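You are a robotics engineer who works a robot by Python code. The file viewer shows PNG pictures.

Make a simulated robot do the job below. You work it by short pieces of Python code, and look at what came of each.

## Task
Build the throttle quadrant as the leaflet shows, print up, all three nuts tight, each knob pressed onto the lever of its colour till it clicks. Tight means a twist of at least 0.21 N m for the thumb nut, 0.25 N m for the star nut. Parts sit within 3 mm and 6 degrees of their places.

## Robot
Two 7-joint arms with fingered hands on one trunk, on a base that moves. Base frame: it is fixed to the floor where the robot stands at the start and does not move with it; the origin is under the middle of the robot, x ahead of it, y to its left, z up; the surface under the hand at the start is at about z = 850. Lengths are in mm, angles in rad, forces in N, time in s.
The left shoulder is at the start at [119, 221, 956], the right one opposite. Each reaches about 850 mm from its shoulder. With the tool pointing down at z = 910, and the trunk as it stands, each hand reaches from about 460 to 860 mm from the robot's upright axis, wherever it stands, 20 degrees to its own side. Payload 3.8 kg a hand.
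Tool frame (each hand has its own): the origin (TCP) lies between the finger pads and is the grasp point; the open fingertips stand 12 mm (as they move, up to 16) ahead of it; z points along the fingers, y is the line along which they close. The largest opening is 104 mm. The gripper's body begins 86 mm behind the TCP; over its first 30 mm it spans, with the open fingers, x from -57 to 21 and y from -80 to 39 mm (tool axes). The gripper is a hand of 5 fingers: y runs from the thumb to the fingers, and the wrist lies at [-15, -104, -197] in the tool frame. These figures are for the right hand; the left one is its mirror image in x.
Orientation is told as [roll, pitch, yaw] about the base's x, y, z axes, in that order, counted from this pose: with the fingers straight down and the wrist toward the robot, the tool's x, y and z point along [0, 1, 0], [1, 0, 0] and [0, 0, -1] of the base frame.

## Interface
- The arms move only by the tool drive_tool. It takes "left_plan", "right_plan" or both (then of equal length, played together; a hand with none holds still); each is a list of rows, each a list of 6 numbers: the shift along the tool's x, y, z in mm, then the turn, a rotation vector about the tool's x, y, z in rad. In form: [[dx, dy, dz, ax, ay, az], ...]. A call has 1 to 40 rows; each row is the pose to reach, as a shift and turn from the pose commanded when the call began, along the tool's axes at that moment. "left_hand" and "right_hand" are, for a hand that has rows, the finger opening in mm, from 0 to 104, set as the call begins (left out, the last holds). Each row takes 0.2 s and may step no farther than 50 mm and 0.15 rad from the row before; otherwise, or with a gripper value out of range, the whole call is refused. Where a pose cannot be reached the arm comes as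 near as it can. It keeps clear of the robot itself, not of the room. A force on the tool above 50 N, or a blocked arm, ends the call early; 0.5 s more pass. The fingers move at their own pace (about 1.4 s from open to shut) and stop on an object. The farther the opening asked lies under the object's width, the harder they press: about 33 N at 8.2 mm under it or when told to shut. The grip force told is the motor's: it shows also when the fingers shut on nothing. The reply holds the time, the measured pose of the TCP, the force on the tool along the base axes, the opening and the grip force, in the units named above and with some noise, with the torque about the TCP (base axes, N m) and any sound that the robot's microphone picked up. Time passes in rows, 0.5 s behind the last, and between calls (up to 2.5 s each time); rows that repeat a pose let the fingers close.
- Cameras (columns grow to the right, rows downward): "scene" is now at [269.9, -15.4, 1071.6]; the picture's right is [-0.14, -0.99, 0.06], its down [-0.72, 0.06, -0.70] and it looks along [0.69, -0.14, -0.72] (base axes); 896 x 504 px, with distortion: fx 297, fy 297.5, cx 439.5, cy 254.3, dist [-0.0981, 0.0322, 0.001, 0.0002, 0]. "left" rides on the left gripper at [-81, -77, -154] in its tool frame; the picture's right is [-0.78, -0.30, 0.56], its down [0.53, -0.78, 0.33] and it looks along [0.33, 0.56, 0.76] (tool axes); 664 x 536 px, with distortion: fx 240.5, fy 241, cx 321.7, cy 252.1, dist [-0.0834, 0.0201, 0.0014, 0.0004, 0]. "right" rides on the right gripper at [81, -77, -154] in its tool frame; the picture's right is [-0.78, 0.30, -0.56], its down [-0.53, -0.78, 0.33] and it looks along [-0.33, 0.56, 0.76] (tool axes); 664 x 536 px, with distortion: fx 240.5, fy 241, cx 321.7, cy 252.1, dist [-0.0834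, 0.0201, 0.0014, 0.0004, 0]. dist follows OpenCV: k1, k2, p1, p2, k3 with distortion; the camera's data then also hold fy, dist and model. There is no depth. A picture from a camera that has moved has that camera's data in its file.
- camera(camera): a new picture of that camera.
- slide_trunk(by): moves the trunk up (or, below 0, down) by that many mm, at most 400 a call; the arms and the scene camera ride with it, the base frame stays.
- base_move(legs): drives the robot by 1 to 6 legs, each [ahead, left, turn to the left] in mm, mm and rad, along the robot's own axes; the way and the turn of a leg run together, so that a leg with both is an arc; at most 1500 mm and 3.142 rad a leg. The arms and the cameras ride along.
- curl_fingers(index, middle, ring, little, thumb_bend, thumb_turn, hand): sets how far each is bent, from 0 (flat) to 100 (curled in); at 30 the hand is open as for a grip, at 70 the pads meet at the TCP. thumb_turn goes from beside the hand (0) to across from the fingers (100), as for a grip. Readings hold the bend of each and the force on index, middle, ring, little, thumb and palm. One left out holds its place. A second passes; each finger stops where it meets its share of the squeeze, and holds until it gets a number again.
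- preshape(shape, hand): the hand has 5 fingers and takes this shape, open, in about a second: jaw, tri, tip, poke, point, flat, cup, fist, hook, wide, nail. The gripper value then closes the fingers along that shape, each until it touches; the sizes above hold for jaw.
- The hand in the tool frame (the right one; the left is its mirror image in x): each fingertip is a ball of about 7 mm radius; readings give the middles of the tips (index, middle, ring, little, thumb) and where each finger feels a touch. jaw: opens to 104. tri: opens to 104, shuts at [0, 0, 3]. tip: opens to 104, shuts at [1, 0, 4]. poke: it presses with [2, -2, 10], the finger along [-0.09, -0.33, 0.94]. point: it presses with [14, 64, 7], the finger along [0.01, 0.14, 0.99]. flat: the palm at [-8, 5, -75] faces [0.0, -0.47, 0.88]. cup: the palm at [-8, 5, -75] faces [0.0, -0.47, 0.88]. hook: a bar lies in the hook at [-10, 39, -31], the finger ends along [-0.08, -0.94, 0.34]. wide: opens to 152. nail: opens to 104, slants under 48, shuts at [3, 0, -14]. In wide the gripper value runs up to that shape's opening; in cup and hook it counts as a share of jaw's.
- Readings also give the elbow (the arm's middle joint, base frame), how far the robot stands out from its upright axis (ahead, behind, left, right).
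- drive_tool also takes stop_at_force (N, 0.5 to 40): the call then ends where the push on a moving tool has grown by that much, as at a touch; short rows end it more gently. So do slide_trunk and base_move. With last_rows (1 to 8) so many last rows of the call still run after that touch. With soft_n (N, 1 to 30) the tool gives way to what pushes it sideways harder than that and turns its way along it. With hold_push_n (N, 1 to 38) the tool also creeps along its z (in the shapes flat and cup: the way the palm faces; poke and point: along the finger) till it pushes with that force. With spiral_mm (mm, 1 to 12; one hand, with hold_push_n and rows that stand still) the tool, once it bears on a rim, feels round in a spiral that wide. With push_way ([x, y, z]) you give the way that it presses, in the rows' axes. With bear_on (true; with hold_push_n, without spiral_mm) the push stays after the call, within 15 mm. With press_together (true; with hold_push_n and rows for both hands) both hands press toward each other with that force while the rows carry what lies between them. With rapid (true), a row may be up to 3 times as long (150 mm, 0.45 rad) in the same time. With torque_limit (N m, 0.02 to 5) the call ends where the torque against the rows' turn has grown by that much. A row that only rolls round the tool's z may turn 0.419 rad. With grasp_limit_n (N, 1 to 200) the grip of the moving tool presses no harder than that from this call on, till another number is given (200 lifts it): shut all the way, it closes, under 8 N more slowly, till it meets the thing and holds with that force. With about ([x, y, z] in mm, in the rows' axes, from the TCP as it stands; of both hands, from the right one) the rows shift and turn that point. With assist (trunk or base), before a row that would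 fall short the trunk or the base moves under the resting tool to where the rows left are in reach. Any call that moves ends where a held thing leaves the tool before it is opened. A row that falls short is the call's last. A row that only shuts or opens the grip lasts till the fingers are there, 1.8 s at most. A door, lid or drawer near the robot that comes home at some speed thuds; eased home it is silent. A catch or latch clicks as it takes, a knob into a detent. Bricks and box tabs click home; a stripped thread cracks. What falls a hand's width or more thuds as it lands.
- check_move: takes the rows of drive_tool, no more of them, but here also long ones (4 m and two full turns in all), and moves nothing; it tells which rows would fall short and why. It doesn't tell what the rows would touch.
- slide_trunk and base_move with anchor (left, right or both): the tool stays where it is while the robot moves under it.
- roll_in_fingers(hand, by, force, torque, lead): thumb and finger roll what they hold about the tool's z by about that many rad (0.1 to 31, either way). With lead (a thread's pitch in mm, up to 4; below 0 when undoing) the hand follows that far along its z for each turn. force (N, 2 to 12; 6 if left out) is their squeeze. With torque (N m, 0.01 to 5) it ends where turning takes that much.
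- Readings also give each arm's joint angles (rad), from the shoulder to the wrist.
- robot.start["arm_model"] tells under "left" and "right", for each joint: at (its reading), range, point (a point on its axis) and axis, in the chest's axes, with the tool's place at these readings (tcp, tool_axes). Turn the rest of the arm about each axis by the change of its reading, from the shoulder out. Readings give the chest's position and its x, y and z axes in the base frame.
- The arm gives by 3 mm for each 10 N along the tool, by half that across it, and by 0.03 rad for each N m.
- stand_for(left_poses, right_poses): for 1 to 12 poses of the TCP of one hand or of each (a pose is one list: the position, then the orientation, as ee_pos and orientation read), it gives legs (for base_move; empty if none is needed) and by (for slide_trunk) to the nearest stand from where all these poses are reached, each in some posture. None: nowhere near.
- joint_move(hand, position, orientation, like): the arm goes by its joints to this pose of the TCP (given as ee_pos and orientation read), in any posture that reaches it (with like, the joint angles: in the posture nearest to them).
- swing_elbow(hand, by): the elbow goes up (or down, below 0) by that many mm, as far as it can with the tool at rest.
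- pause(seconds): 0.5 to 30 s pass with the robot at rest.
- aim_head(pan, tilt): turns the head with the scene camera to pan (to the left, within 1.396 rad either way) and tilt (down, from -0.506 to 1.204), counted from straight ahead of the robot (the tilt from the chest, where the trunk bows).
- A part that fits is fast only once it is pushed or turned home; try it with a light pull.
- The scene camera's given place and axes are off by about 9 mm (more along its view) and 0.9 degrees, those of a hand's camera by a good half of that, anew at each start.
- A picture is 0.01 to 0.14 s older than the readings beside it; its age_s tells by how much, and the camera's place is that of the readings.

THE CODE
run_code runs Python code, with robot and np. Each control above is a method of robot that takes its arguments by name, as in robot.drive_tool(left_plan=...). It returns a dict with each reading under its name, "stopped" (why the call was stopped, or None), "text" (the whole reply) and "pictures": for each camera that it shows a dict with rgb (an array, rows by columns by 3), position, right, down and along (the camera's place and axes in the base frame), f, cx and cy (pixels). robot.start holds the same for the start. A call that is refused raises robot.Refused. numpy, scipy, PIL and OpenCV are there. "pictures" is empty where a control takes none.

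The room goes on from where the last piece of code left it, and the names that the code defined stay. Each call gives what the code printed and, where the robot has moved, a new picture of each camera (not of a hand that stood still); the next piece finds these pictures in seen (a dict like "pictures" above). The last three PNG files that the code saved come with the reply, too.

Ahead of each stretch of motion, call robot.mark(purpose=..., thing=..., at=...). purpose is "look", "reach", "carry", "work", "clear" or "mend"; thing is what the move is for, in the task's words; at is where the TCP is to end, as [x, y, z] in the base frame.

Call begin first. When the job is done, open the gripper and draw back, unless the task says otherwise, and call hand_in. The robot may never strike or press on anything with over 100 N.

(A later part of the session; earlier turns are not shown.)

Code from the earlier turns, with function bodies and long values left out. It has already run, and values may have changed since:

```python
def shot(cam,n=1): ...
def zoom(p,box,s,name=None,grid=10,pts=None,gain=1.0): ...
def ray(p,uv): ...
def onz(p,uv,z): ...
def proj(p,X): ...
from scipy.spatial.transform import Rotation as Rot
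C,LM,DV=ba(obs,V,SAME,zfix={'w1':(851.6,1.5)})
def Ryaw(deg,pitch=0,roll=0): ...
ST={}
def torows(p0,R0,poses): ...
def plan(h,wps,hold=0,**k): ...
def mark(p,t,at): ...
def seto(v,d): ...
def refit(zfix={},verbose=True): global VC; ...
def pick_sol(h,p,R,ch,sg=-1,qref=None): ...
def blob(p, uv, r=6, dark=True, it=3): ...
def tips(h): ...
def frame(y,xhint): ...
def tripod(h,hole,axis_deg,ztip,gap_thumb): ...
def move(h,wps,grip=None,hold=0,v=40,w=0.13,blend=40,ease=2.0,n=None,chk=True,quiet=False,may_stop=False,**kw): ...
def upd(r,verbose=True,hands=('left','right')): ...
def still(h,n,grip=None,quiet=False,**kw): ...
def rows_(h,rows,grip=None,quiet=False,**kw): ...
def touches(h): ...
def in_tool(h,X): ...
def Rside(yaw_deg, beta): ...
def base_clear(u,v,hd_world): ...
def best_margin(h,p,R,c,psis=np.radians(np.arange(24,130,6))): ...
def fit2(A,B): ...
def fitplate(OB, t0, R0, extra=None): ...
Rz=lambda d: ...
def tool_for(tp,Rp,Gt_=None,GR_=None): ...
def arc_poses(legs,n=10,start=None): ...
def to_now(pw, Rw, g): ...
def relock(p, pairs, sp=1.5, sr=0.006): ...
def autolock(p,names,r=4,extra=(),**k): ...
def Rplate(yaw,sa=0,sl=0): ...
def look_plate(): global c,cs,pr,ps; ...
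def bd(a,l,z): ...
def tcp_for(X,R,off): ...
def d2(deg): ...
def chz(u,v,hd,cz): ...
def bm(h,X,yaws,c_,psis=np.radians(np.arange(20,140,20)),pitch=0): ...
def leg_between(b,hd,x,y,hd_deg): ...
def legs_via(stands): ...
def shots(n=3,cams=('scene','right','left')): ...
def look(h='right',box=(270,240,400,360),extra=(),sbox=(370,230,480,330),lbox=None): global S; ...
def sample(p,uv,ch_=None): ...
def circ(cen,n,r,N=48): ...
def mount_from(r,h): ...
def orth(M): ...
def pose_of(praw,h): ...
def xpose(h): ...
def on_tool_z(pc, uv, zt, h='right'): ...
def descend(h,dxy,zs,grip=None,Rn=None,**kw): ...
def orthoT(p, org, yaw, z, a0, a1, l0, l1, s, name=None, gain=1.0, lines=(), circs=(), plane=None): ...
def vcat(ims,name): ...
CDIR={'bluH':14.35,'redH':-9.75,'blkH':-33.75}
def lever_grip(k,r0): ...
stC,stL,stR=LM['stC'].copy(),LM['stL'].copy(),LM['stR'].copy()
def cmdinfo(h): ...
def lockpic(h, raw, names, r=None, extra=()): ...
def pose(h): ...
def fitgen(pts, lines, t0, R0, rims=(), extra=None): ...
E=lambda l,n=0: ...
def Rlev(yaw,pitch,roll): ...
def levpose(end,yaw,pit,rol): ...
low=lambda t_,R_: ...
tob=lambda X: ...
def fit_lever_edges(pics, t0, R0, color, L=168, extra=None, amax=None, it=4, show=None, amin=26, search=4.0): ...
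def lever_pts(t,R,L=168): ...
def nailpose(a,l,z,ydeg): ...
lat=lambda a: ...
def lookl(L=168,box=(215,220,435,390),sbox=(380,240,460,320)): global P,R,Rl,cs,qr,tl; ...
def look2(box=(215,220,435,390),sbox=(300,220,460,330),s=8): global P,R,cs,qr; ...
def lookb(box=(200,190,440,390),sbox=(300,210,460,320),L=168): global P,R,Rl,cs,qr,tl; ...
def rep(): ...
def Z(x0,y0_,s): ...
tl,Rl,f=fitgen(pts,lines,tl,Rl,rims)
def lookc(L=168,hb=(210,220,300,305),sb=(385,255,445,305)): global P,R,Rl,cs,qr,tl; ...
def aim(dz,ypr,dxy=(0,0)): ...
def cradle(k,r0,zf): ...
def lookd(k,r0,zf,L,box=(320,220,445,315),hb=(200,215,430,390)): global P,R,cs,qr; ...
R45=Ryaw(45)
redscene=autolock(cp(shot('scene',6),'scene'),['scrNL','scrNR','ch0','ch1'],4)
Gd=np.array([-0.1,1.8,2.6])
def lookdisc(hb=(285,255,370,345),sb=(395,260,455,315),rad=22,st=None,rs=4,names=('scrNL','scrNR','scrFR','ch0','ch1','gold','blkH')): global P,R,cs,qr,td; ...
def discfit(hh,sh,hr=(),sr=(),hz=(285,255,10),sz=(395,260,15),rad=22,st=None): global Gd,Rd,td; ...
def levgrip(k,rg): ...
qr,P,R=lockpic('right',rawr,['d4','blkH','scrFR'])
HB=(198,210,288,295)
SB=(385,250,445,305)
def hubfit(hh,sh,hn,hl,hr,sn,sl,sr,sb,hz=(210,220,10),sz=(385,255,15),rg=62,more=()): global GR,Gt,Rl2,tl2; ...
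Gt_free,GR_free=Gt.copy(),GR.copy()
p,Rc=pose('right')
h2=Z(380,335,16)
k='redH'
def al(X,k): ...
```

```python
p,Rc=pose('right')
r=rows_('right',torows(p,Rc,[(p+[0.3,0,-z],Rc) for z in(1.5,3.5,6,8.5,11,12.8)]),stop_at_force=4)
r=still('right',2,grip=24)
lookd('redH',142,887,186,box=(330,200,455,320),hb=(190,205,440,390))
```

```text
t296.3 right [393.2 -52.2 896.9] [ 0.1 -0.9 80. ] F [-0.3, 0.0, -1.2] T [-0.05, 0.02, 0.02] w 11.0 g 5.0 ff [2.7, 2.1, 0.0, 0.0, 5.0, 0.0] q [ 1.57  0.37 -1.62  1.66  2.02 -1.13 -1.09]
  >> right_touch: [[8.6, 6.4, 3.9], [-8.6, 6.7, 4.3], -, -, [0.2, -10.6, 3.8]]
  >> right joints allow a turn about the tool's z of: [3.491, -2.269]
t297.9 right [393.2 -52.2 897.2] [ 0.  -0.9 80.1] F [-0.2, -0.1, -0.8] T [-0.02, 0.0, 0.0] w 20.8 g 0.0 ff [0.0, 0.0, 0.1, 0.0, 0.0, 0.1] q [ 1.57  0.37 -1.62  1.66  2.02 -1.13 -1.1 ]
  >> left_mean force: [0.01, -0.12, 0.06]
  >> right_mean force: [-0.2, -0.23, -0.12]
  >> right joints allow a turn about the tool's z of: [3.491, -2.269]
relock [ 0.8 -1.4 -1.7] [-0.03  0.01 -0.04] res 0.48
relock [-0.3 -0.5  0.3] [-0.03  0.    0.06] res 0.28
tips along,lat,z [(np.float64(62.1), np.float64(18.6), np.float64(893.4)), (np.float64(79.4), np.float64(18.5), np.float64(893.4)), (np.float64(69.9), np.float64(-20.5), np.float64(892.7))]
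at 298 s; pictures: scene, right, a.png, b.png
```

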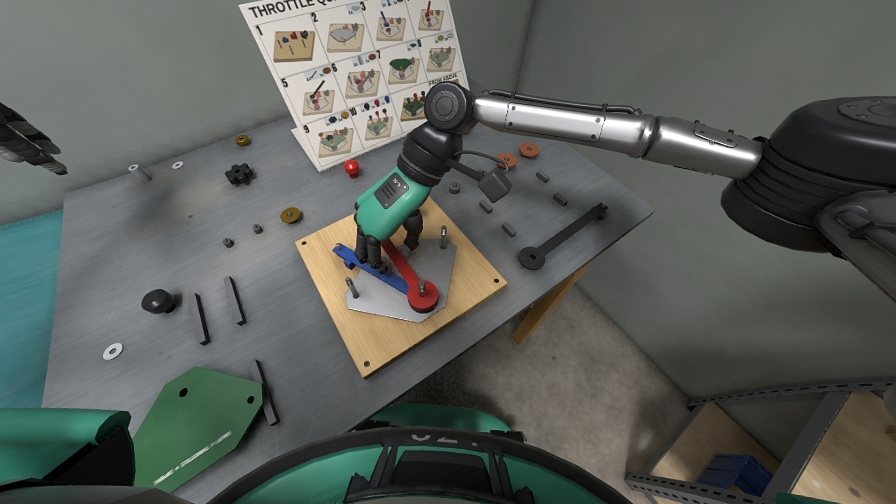

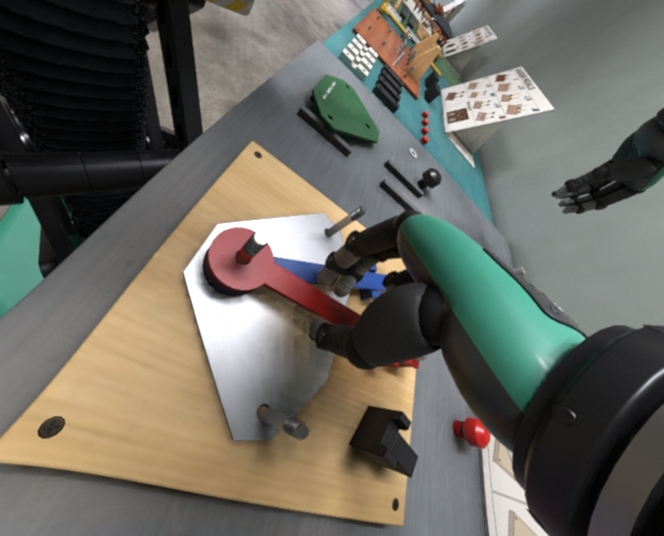

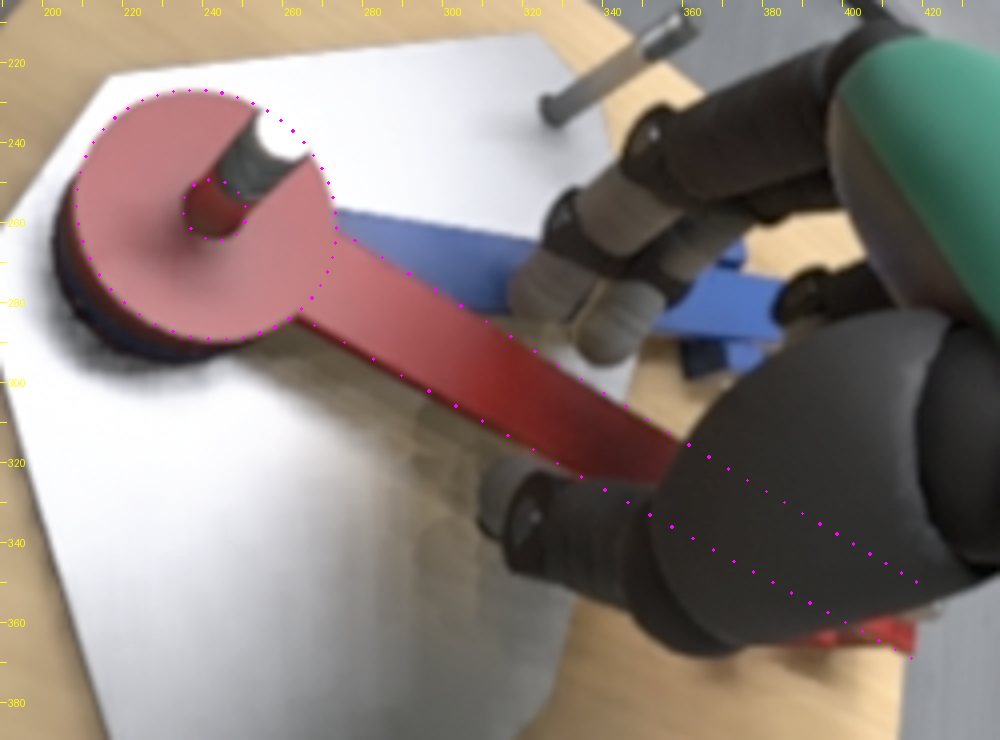

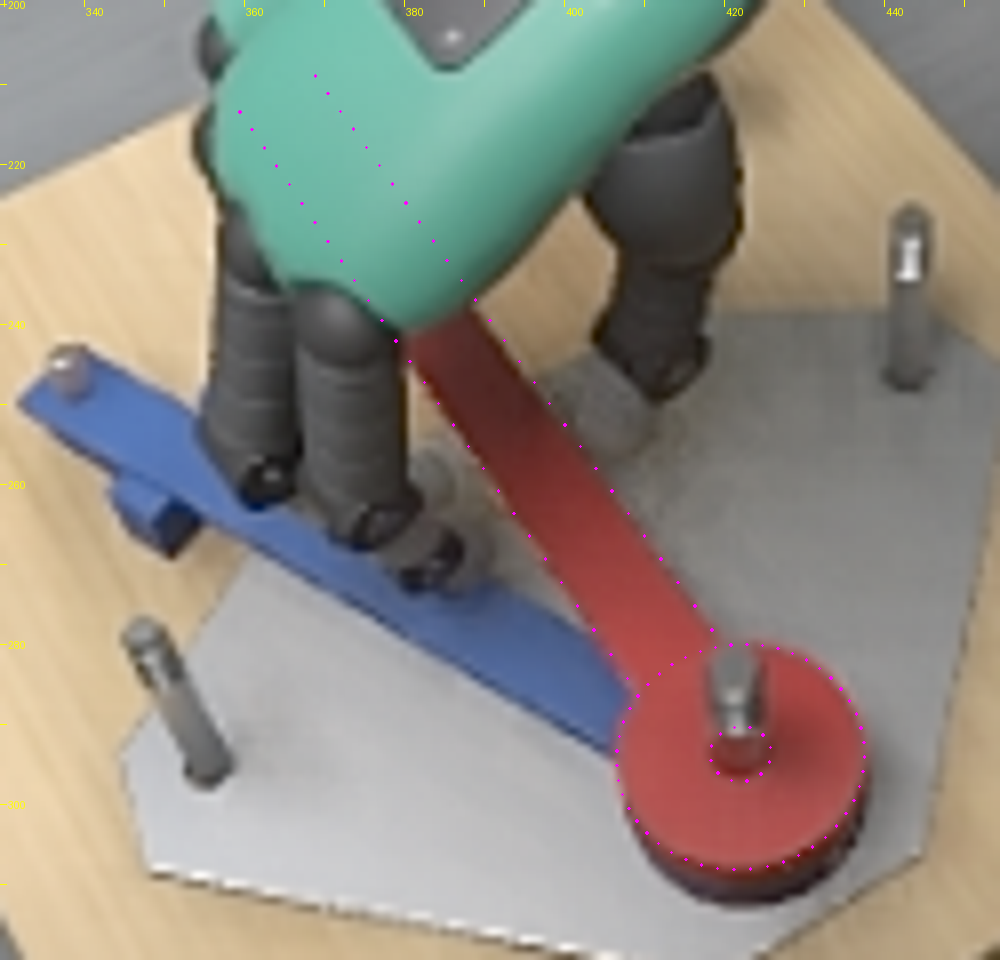

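```python
def fetch_disc(k,prev,names):
    global qr,P,R,Gd
    p,Rc=pose('right')
    mark('clear',prev,p+[0,-8,54])
    r=move('right',[(p+[0,0,30],Rc),(p+[0,-8,54],Rc@Rot.from_euler('z',4,degrees=True).as_matrix())],v=22,blend=15,quiet=True)
    pg=tcp_for(LM[k],R45,[0,1.0,1.5])
    mark('reach','brown disc',pg)
    r=move('right',[(np.r_[(pose('right')[0][:2]*.3+pg[:2]*.7),950],Ryaw(52)),(pg+[0,0,45],R45),(pg+[0,0,14],R45)],grip=58,v=48,w=0.14,blend=30)
    rawr=shot('right',4); qr,P,R=lockpic('right',rawr,names+[k])
    p,Rc=pose('right'); off=P-p; print('true-cmd',off,(LM[k]-P)@R)
    assert np.abs(off).max()<4
    r=move('right',[(pg-off-[0,0,.4],R45)],grip=51,v=8,quiet=True)
    r=still('right',5,grip=0,grasp_limit_n=7)
    rawr=shot('right',4); qr,P,R=lockpic('right',rawr,names)
    print('true-cmd',P-pose('right')[0], (LM[k]-P)@R, cmdinfo('right')[2][[0,1,4]])
    zoom(qr,(280,240,380,340),9,'a.png',pts=proj(qr,np.r_[circ(LM[k],np.array([0,0,1.]),22)]))
fetch_disc('d3','red lever',['d4','blkH','scrNR','scrFR'])
```

```text
Traceback (most recent call last):
  File "code205", line 17, in <module>
    fetch_disc('d3','red lever',['d4','blkH','scrNR','scrFR'])
    ~~~~~~~~~~^^^^^^^^^^^^^^^^^^^^^^^^^^^^^^^^^^^^^^^^^^^^^^^^
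  File "code205", line 8, in fetch_disc
    r=move('right',[(np.r_[(pose('right')[0][:2]*.3+pg[:2]*.7),950],Ryaw(52)),(pg+[0,0,45],R45),(pg+[0,0,14],R45)],grip=58,v=48,w=0.14,blend=30)
  File "code35", line 6, in move
    if not t.startswith('every row is in reach'): raise RuntimeError(t)
                                                  ^^^^^^^^^^^^^^^^^^^^^
RuntimeError: right hand would fall short: row 9, 10 (row 9: the arm is stretched; short by 7.0 mm and 0.0 rad; the last pose is in reach with the trunk moved by -150.0 mm; with assist the robot looks for a place from which the rows are in reach)
right fingertips at the last pose, as now bent (base frame): [[451.0, -370.0, 878.0], [463.0, -382.0, 878.0], [456.0, -411.0, 938.0], [462.0, -421.0, 944.0], [429.0, -403.0, 878.0]]
at 299 s; pictures: scene, right
```

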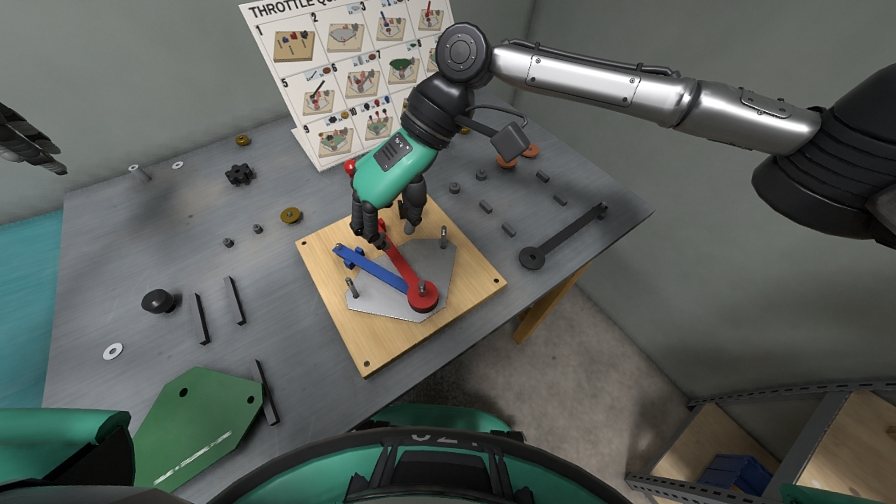

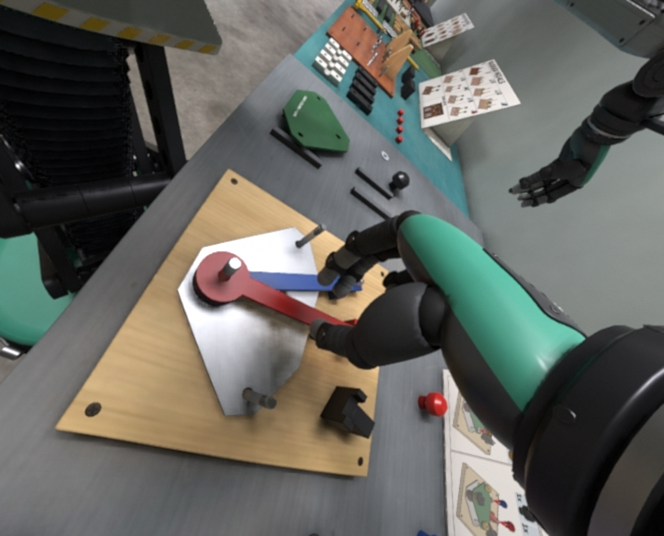

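```python
def fetch_disc(k,names,yaw):
    global qr,P,R,Gd
    Rg=Ryaw(yaw); pg=tcp_for(LM[k],Rg,[0,1.0,1.5]); p,Rc=pose('right'); y_=np.degrees(ST['right_orientation'][2])
    mark('reach','brown disc',pg)
    r=move('right',[(np.r_[(p[:2]*.3+pg[:2]*.7),952],Ryaw(yaw*.8+y_*.2)),(pg+[0,0,45],Rg),(pg+[0,0,14],Rg)],grip=58,v=48,w=0.14,blend=30)
    rawr=shot('right',4); qr,P,R=lockpic('right',rawr,names+[k])
    p,Rc=pose('right'); off=P-p; print('true-cmd',off,(LM[k]-P)@R)
    assert np.abs(off).max()<4
    r=move('right',[(pg-off-[0,0,.2],Rg)],grip=51,v=8,quiet=True)
    r=still('right',5,grip=0,grasp_limit_n=7)
    rawr=shot('right',4); qr,P,R=lockpic('right',rawr,names)
    print('true-cmd',P-pose('right')[0], (LM[k]-P)@R, cmdinfo('right')[2][[0,1,4]])
    zoom(qr,(280,240,380,340),9,'a.png',pts=proj(qr,np.r_[circ(LM[k],np.array([0,0,1.]),22)]))
fetch_disc('d3',['d4','blkH','scrNR','scrFR'],0)
```

```text
t302.4 right [ 443.7 -389.2  881.2] [ 0.1 -0.1  0.2] F [-0.1, 0.6, -0.3] T [0.05, 0.03, 0.05] w 56.3 g 0.1 ff [0.1, 0.0, 0.0, 0.1, 0.0, 0.1] q [ 1.63  0.56 -1.71  1.17  1.79 -0.76 -0.33]
  >> right joints allow a turn about the tool's z of: [2.269, -0.698]
relock [-0.4  1.9  1. ] [ 0.01 -0.    0.01] res 0.1
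true-cmd [0.44 0.63 0.94] [-0.45  0.58 16.76]
t305.4 right [ 442.5 -388.7  865. ] [ 0.1 -0.1  0.2] F [-1.1, 0.1, -0.2] T [0.0, 0.02, -0.01] w 36.8 g 7.3 ff [3.0, 3.0, 0.0, 0.0, 6.5, 0.0] q [ 1.6   0.56 -1.71  1.16  1.78 -0.74 -0.34]
  >> left_mean force: [-0.09, 0.11, 0.21]
  >> right_mean force: [-0.4, -0.09, -0.05]
  >> right_touch: [[6.6, 19.4, 4.2], [-6.3, 20.3, 3.1], -, -, [0.5, -20.8, 3.4]]
  >> right joints allow a turn about the tool's z of: [2.269, -0.698]
relock [-0.5  0.4 -0.1] [0. 0. 0.] res 0.05
true-cmd [0.03 0.88 1.73] [-0.39  1.03  1.56] [[  8.03  23.99   4.1 ]
 [ -8.97  23.99   4.1 ]
 [  0.03 -27.01   3.1 ]]
at 305 s; pictures: scene, right, a.png
```

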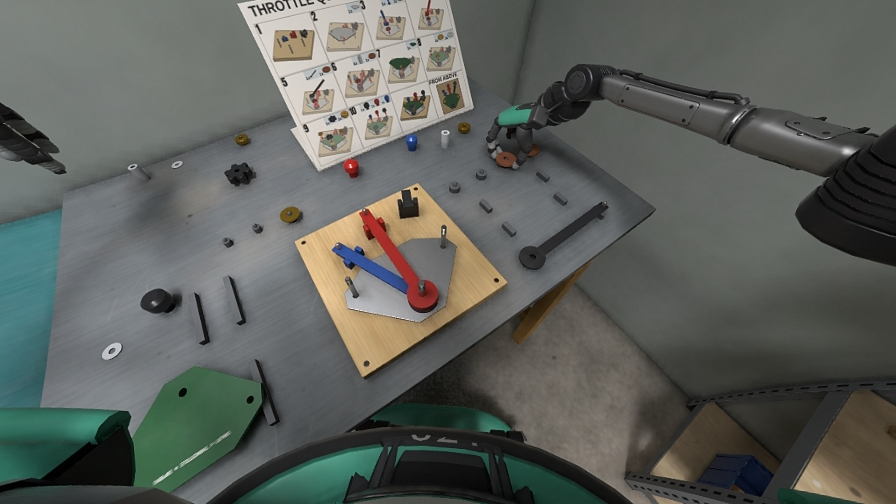

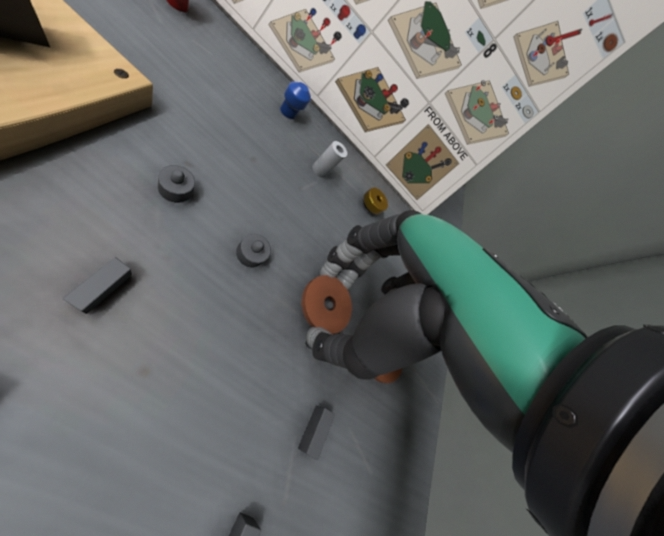

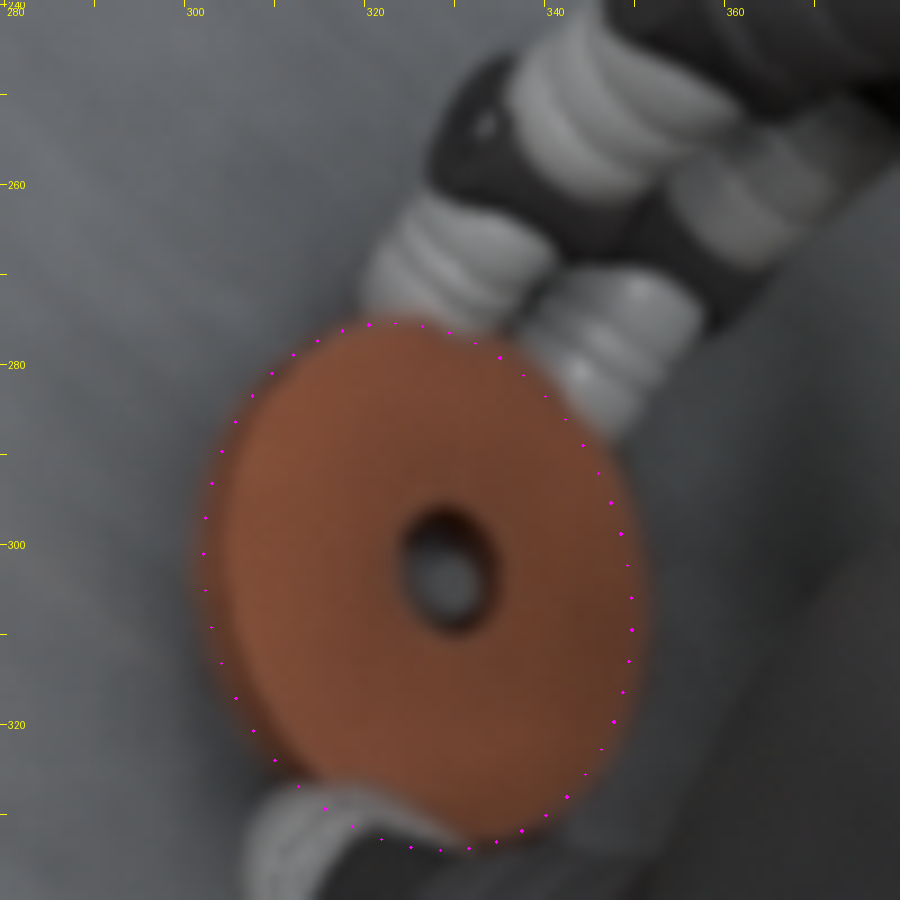

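```python
def carry_disc():
    p,Rc=pose('right'); pn=stC+[0,0,8]-R45@Gd-np.array([-0.4,-0.3,1.4]); y_=np.degrees(ST['right_orientation'][2])
    mark('carry','brown disc',pn-[0,0,34])
    r=move('right',[(p+[0,0,16],Rc),(np.r_[p[:2]*.85+pn[:2]*.15,955],Ryaw(y_*.85+45*.15)),(pn+[0,0,22],R45),(pn,R45)],v=42,blend=18)
    lookdisc()
Gd=np.array([-1,1.8,0.7]); carry_disc()
```

```text
t308.4 right [322.7 -41.3 932.6] [-0.1  0.  44.9] F [-0.3, -0.2, 0.5] T [0.01, -0.02, 0.01] w 36.5 g 6.8 ff [3.0, 3.0, 0.0, 0.1, 5.8, 0.0] q [ 1.8   0.7  -1.76  2.24  1.63 -0.78 -0.13]
  >> right_touch: [[6.9, 18.6, 3.7], [-6.3, 19.8, 3.4], -, -, [0.5, -21.2, 3.2]]
  >> right joints allow a turn about the tool's z of: [2.618, -3.142]
relock [-0.1 -0.4 -0.6] [-0.01  0.02  0.01] res 0.3
relock [-0.5 -0.8  0.4] [-0.02 -0.01  0.06] res 0.22
hole-stud [-0.07  0.06  6.97] true-cmd [-0.25 -0.37 -0.07]
at 308 s; pictures: scene, right, a.png, b.png
```

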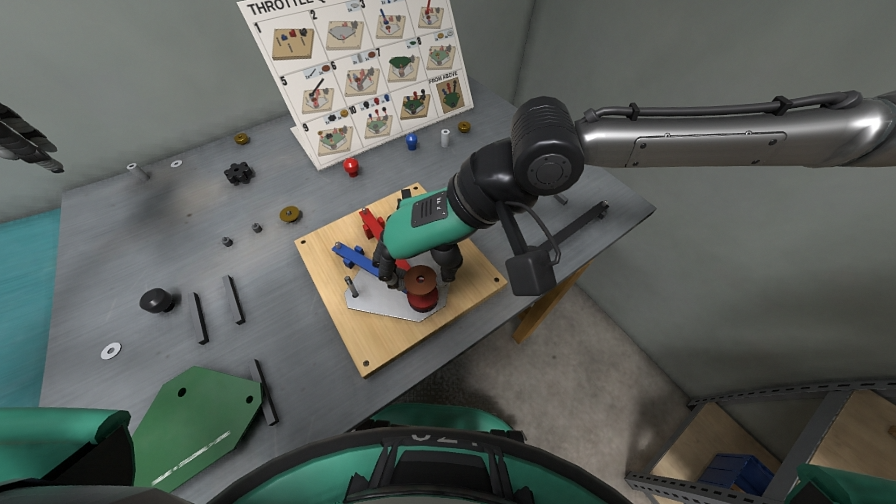

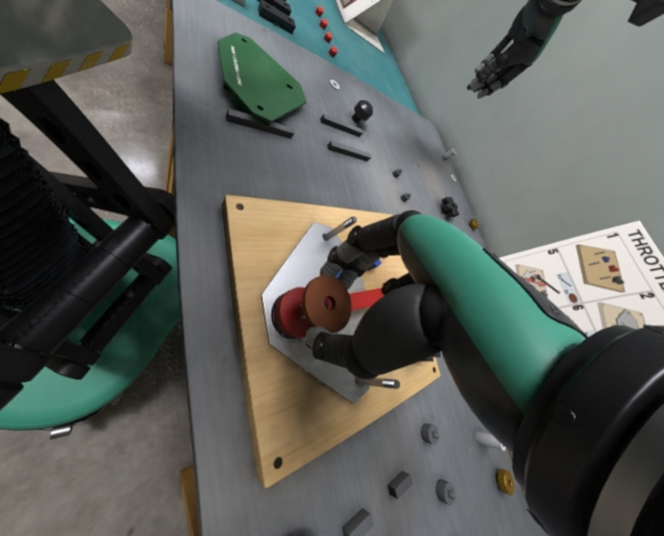

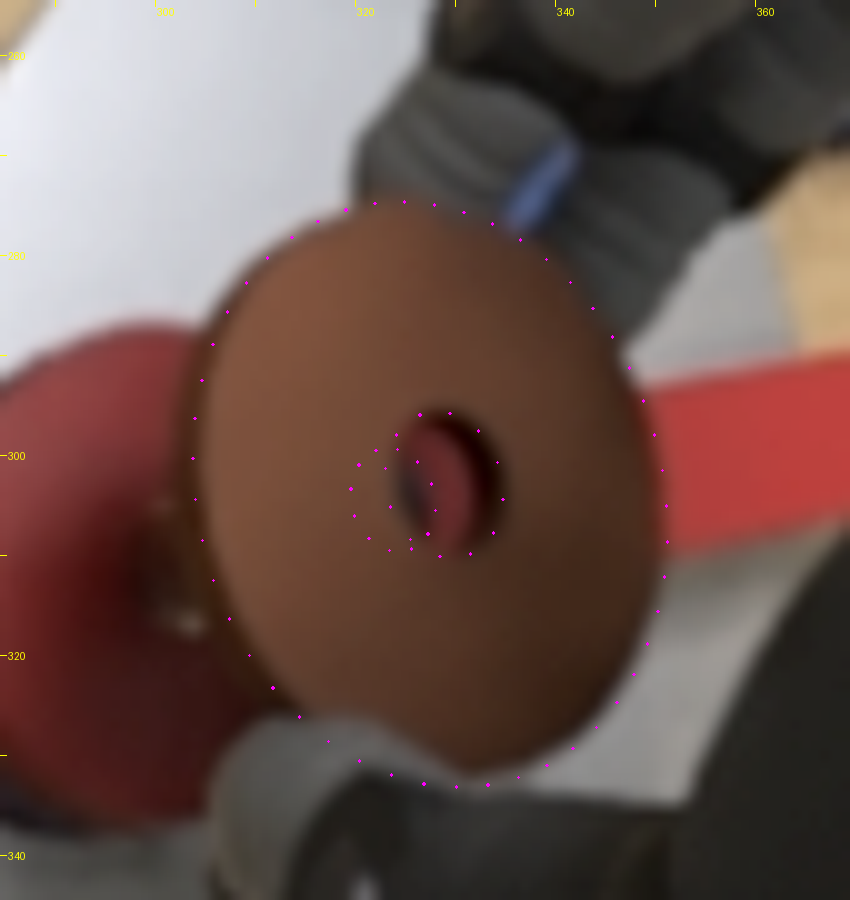

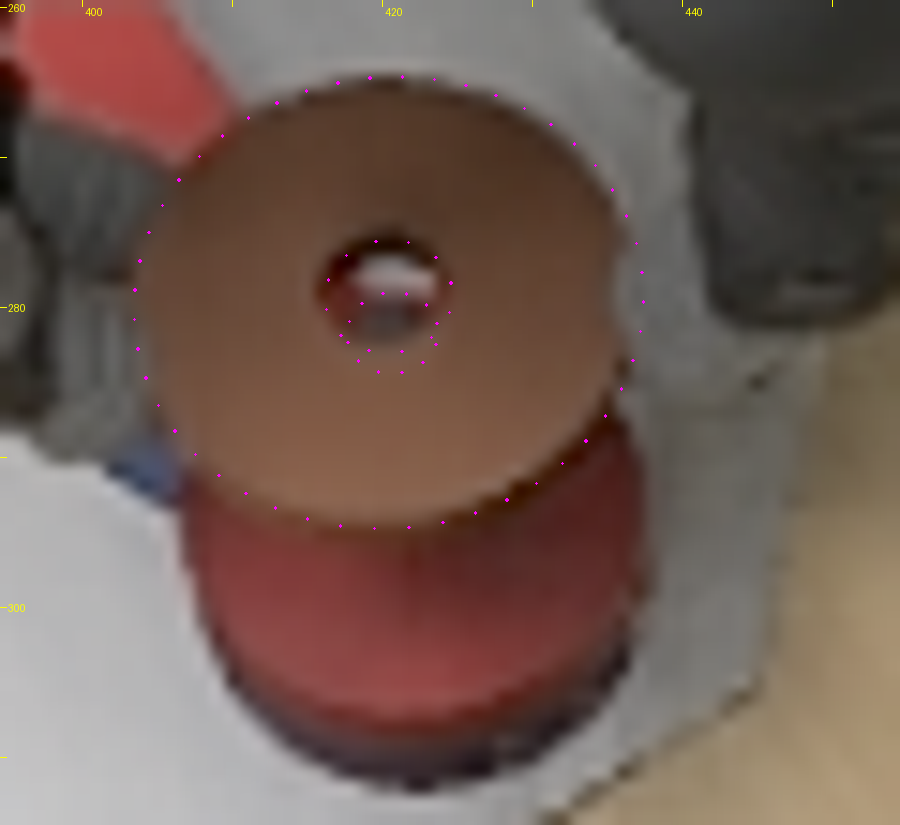

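```python
discfit((452,480),(381.5,289),[(204,450),(664,520),(520,765),(285,252),(265,655)],[(390,76),(390,514),(550,120),(240,483),(550,452),(250,118)])
p,Rc=pose('right'); e=stC-td+np.array([-0.3,0.3,0]); H=td[2]-stC[2]-4
seq=[(p+[e[0]*k,e[1]*k,-z],Rc) for k,z in[(.6,H*.25),(1,H*.55),(1,H-.8),(1,H+.3),(1,H+1.5),(1,H+3),(1,H+5),(1,H+7)]]
r=rows_('right',torows(p,Rc,seq),stop_at_force=2.5)
lookdisc()
```

```text
hole-stud [0.87 0.06 6.71] normal [ 0.04 -0.01  1.  ] Gd [-1.67  2.46  0.96] res [ 0.   0.2  0.   0.2  0.4 -0.1 -0.7 -0.2  0.2  0.1 -0.3  0.5 -0.2 -0.3 -0.3  0.1  0.2 -0. ]
t310.5 right [321.8 -41.5 923.7] [-0.1  0.1 45. ] F [0.0, 0.4, 0.5] T [0.01, 0.01, -0.02] w 36.5 g 7.6 ff [3.1, 3.1, 0.1, 0.1, 5.8, 0.0] q [ 1.79  0.7  -1.78  2.24  1.6  -0.77 -0.12]
  >> right_touch: [[7.1, 18.2, 3.5], [-4.9, 19.6, 4.3], -, -, [1.0, -21.0, 3.3]]
  >> right joints allow a turn about the tool's z of: [2.618, -3.142]
relock [-0.3  0.  -0.9] [ 0.01  0.01 -0.02] res 0.22
relock [-0.4 -0.6  0.4] [-0.02 -0.01  0.03] res 0.17
hole-stud [-0.2   0.35 -2.56] true-cmd [ 0.   -0.17  0.41]
at 311 s; pictures: scene, right, a.png, b.png
```

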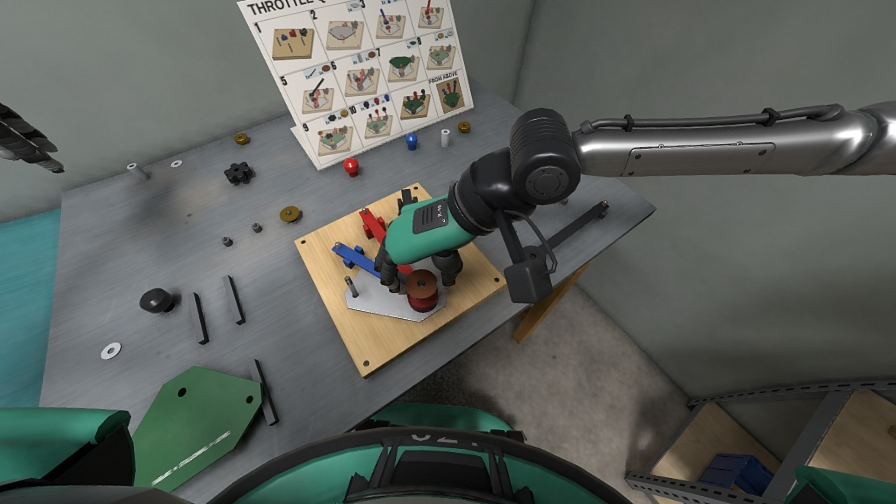

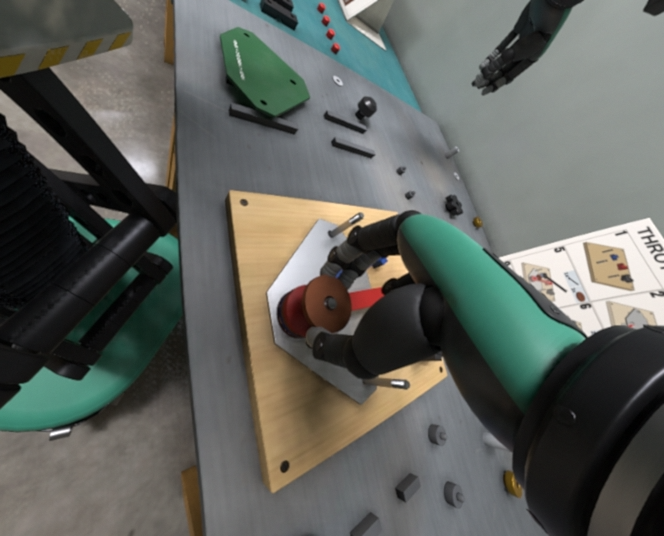

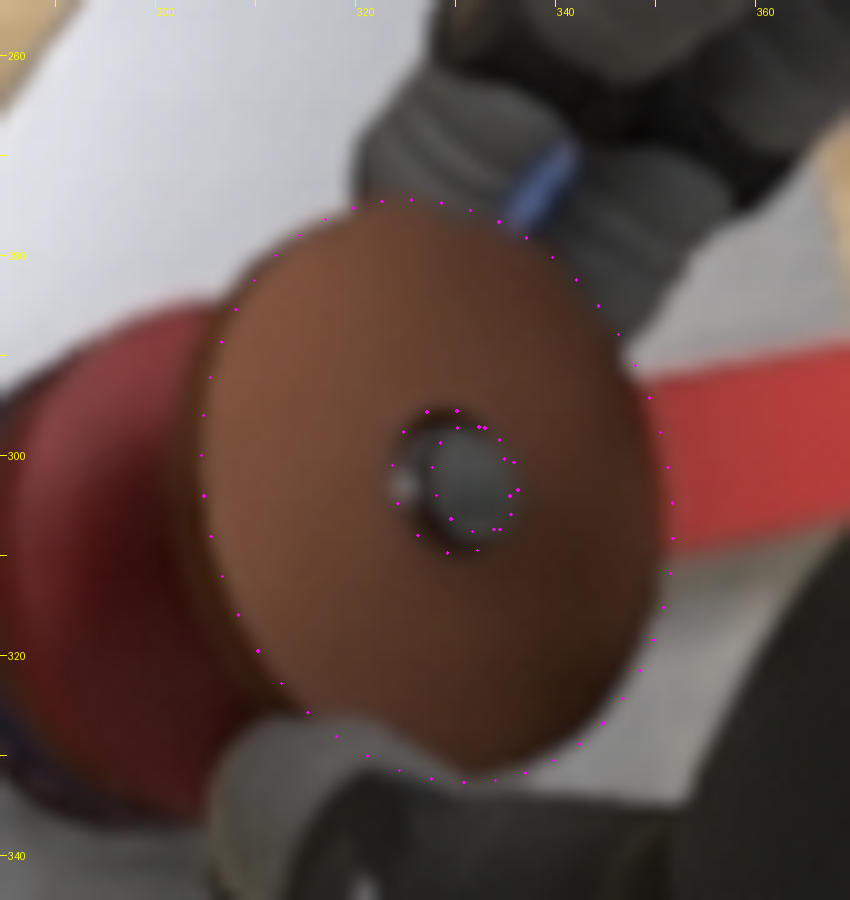

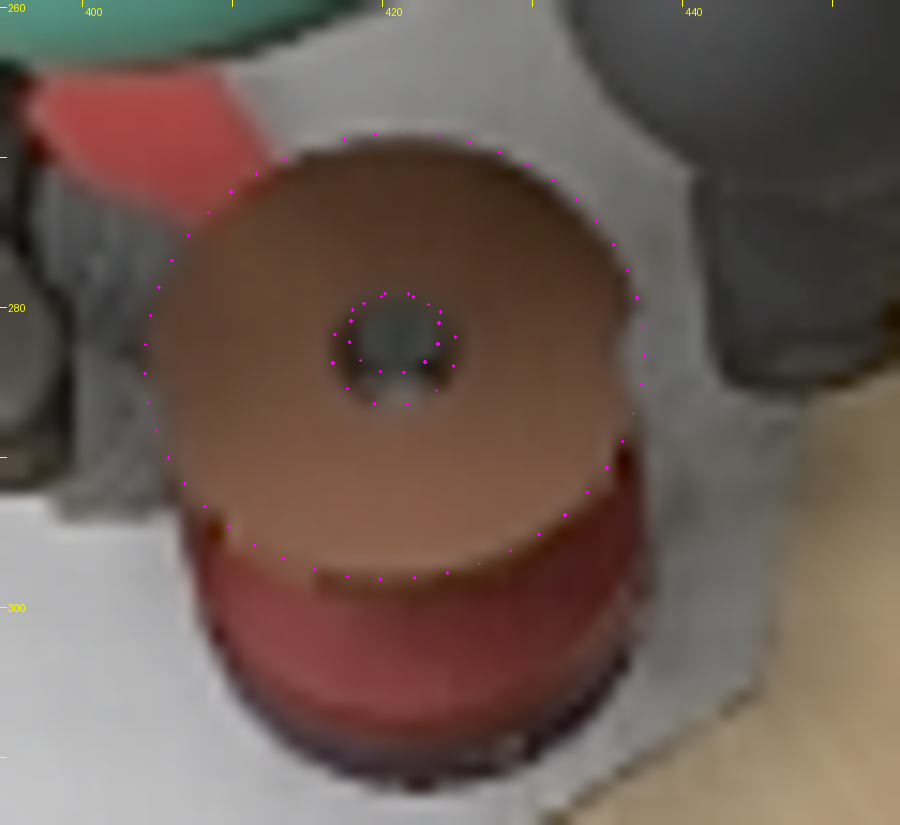

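```python
D=td[2]-898.3
r=descend('right',(0.1,-0.1),list(np.linspace(0,1,8)[1:]*D),stop_at_force=4)
r=still('right',2,grip=50)
lookdisc()
o=(np.array(qr['position'])-P)@R
for nm,uv in[('lever grip',(324.5,330)),('open21',(322.8,333.3)),('disc',(321,343))]:
    d=ray(qr,np.array(uv))[0]@R; print(nm,[(o+d*(x-o[0])/d[0]).round(1) for x in(6,9)])
pg,Rg,Rl0=levgrip('blkH',80); print(pg)
p,Rc=pose('right')
print(robot.check_move(right_plan=plan('right',[(p+[0,0,55],Rc),(pg+[0,0,80],Rg),(pg,Rg)],v=48,w=.14))['text'])
```

```text
t312.2 right [322.6 -43.1 899.9] [-0.1  0.1 45. ] F [0.2, -0.2, 1.6] T [-0.02, -0.01, 0.01] w 36.2 g 7.3 ff [2.9, 2.9, 0.0, 0.0, 6.0, 0.0] q [ 1.74  0.69 -1.81  2.23  1.54 -0.74 -0.12]
  >> right_touch: [[7.0, 18.8, 4.1], [-7.3, 20.3, 3.8], -, -, [1.1, -21.7, 2.8]]
  >> right joints allow a turn about the tool's z of: [2.618, -3.142]
t313.9 right [322.7 -43.1 899.9] [-0.1  0.1 45. ] F [0.1, 0.7, -0.6] T [0.01, -0.01, -0.02] w 49.9 g 0.0 ff [0.0, 0.0, 0.1, 0.0, 0.0, 0.1] q [ 1.74  0.69 -1.81  2.23  1.54 -0.74 -0.12]
  >> left_mean force: [-0.16, 0.19, 0.09]
  >> right_mean force: [-0.06, -0.15, 0.14]
  >> right joints allow a turn about the tool's z of: [2.618, -3.142]
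relock [ 0.4  0.1 -1.6] [-0.01  0.01 -0.03] res 0.48
relock [-0.5 -0.7  0.4] [-0.01 -0.01  0.03] res 0.19
hole-stud [  0.47   0.13 -26.89] true-cmd [ 0.64 -0.39  0.93]
lever grip [array([  6. , -24.4, -16. ]), array([  9. , -26.1, -21. ])]
open21 [array([  6. , -26.5, -15.2]), array([  9. , -28.2, -20.2])]
disc [array([  6. , -32.9, -16.5]), array([  9. , -34.3, -21.5])]
[ 247.73 -304.81  867.14]
every row is in reach
right fingertips at the last pose, as now bent (base frame): [[281.0, -300.0, 864.0], [279.0, -318.0, 864.0], [237.0, -329.0, 923.0], [234.0, -340.0, 930.0], [215.0, -301.0, 863.0]]
at 314 s; pictures: scene, right, a.png, b.png
```

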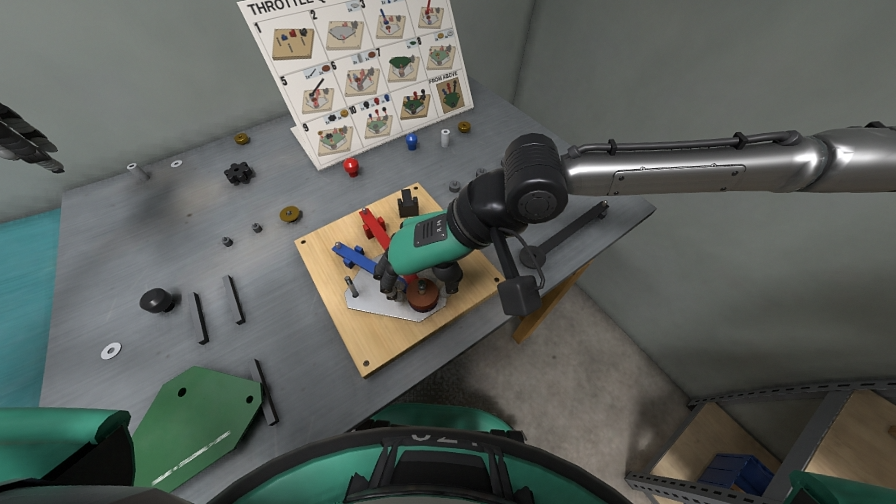

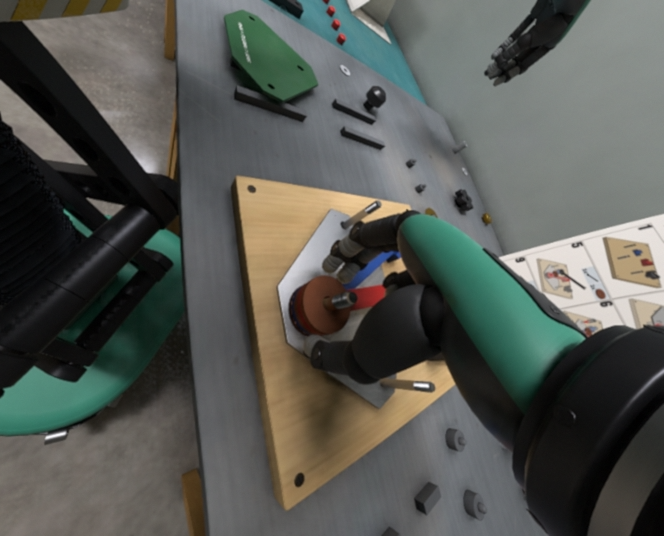

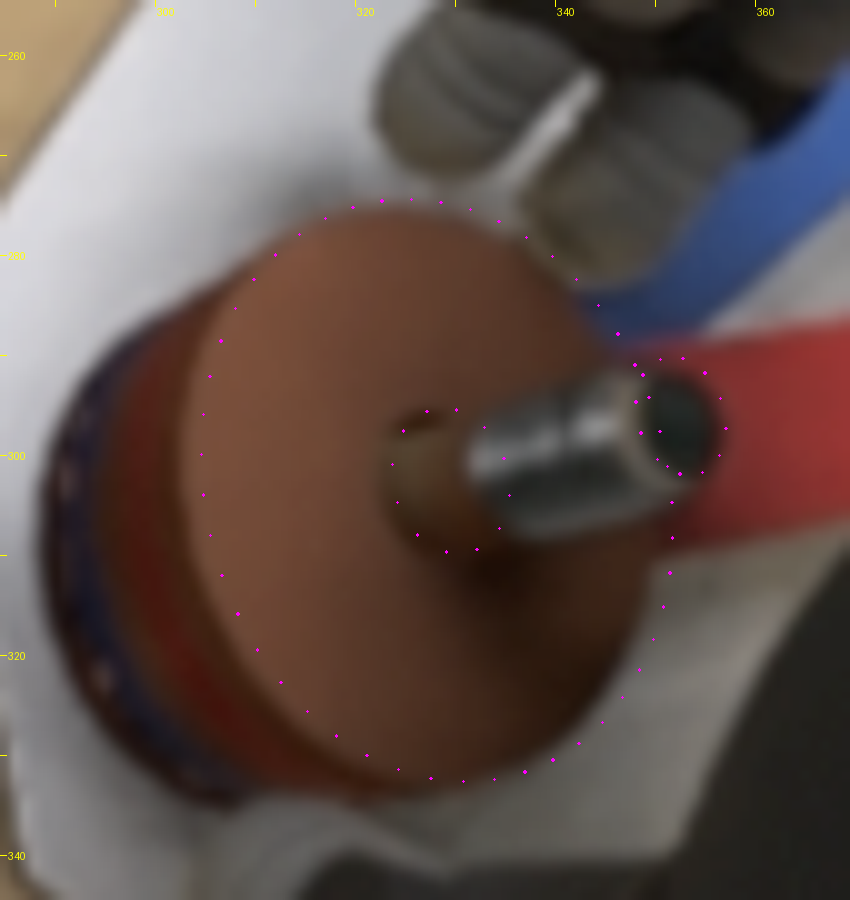

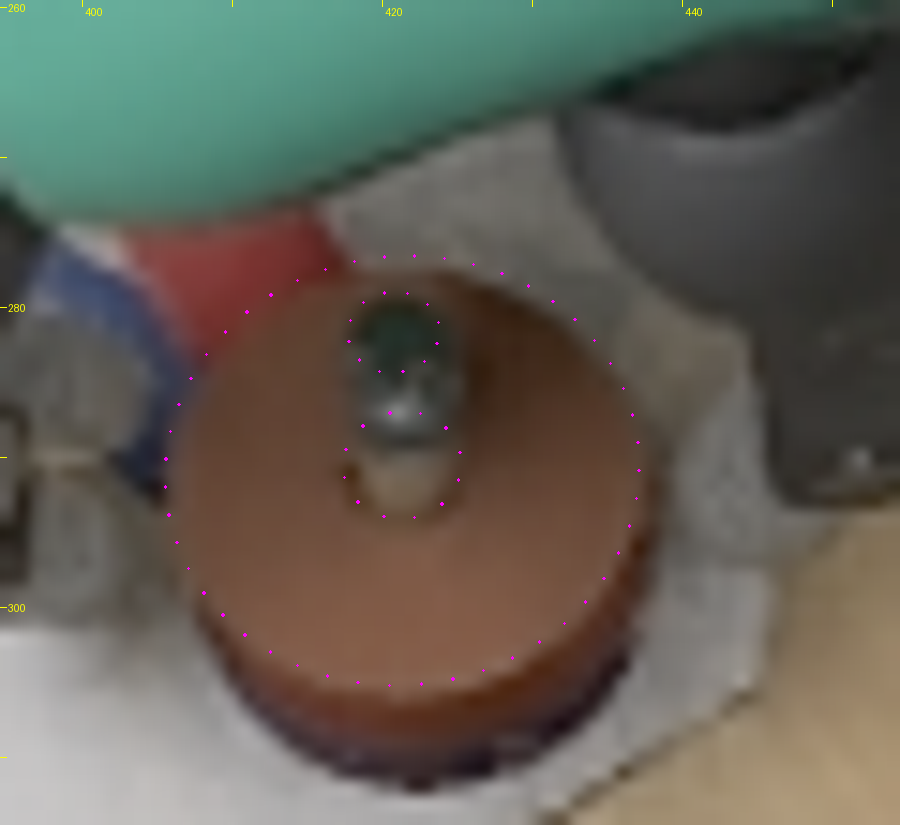

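```python
p,Rc=pose('right')
mark('clear','brown disc',p+[0,-10,52])
r=move('right',[(p+[0,0,38],Rc),(p+[-3,-10,52],Rc)],v=24,blend=10,quiet=True)
LM['blkH'][2]=866.2; pg,Rg,Rl0=levgrip('blkH',80.3); tl0=LM['blkH'].copy()
mark('reach','black lever',pg)
r=move('right',[(np.r_[(pose('right')[0][:2]*.35+pg[:2]*.65),945],Ryaw(10)),(pg+[0,0,42],Rg),(pg+[0,0,14],Rg)],grip=32,v=42,w=0.14,blend=30)
rawr=shot('right',4); qr,P,R=lockpic('right',rawr,['d4','blkH','scrNR','scrFR'])
print('true-cmd',P-pose('right')[0], (tl0+Rl0@[80.3,0,0]-P)@R)
zoom(qr,(180,200,440,400),4,'a.png',gain=1.6,pts=proj(qr,lever_pts(tl0,Rl0,204)))
```

```text
t317.7 right [ 246.6 -304.2  882.3] [-0.1 -1.2 -7.2] F [-0.3, 0.6, 0.9] T [0.02, -0.02, 0.02] w 32.8 g 0.1 ff [0.0, 0.0, 0.0, 0.1, 0.0, 0.0] q [ 1.71  1.3  -1.85  2.14  1.29 -0.69  0.22]
  >> right joints allow a turn about the tool's z of: [2.618, -3.142]
relock [-0.7  1.  -0.9] [0.   0.01 0.01] res 0.2
true-cmd [1.03 2.   1.87] [-2.07 -0.62 16.7 ]
at 318 s; pictures: scene, right, a.png
```

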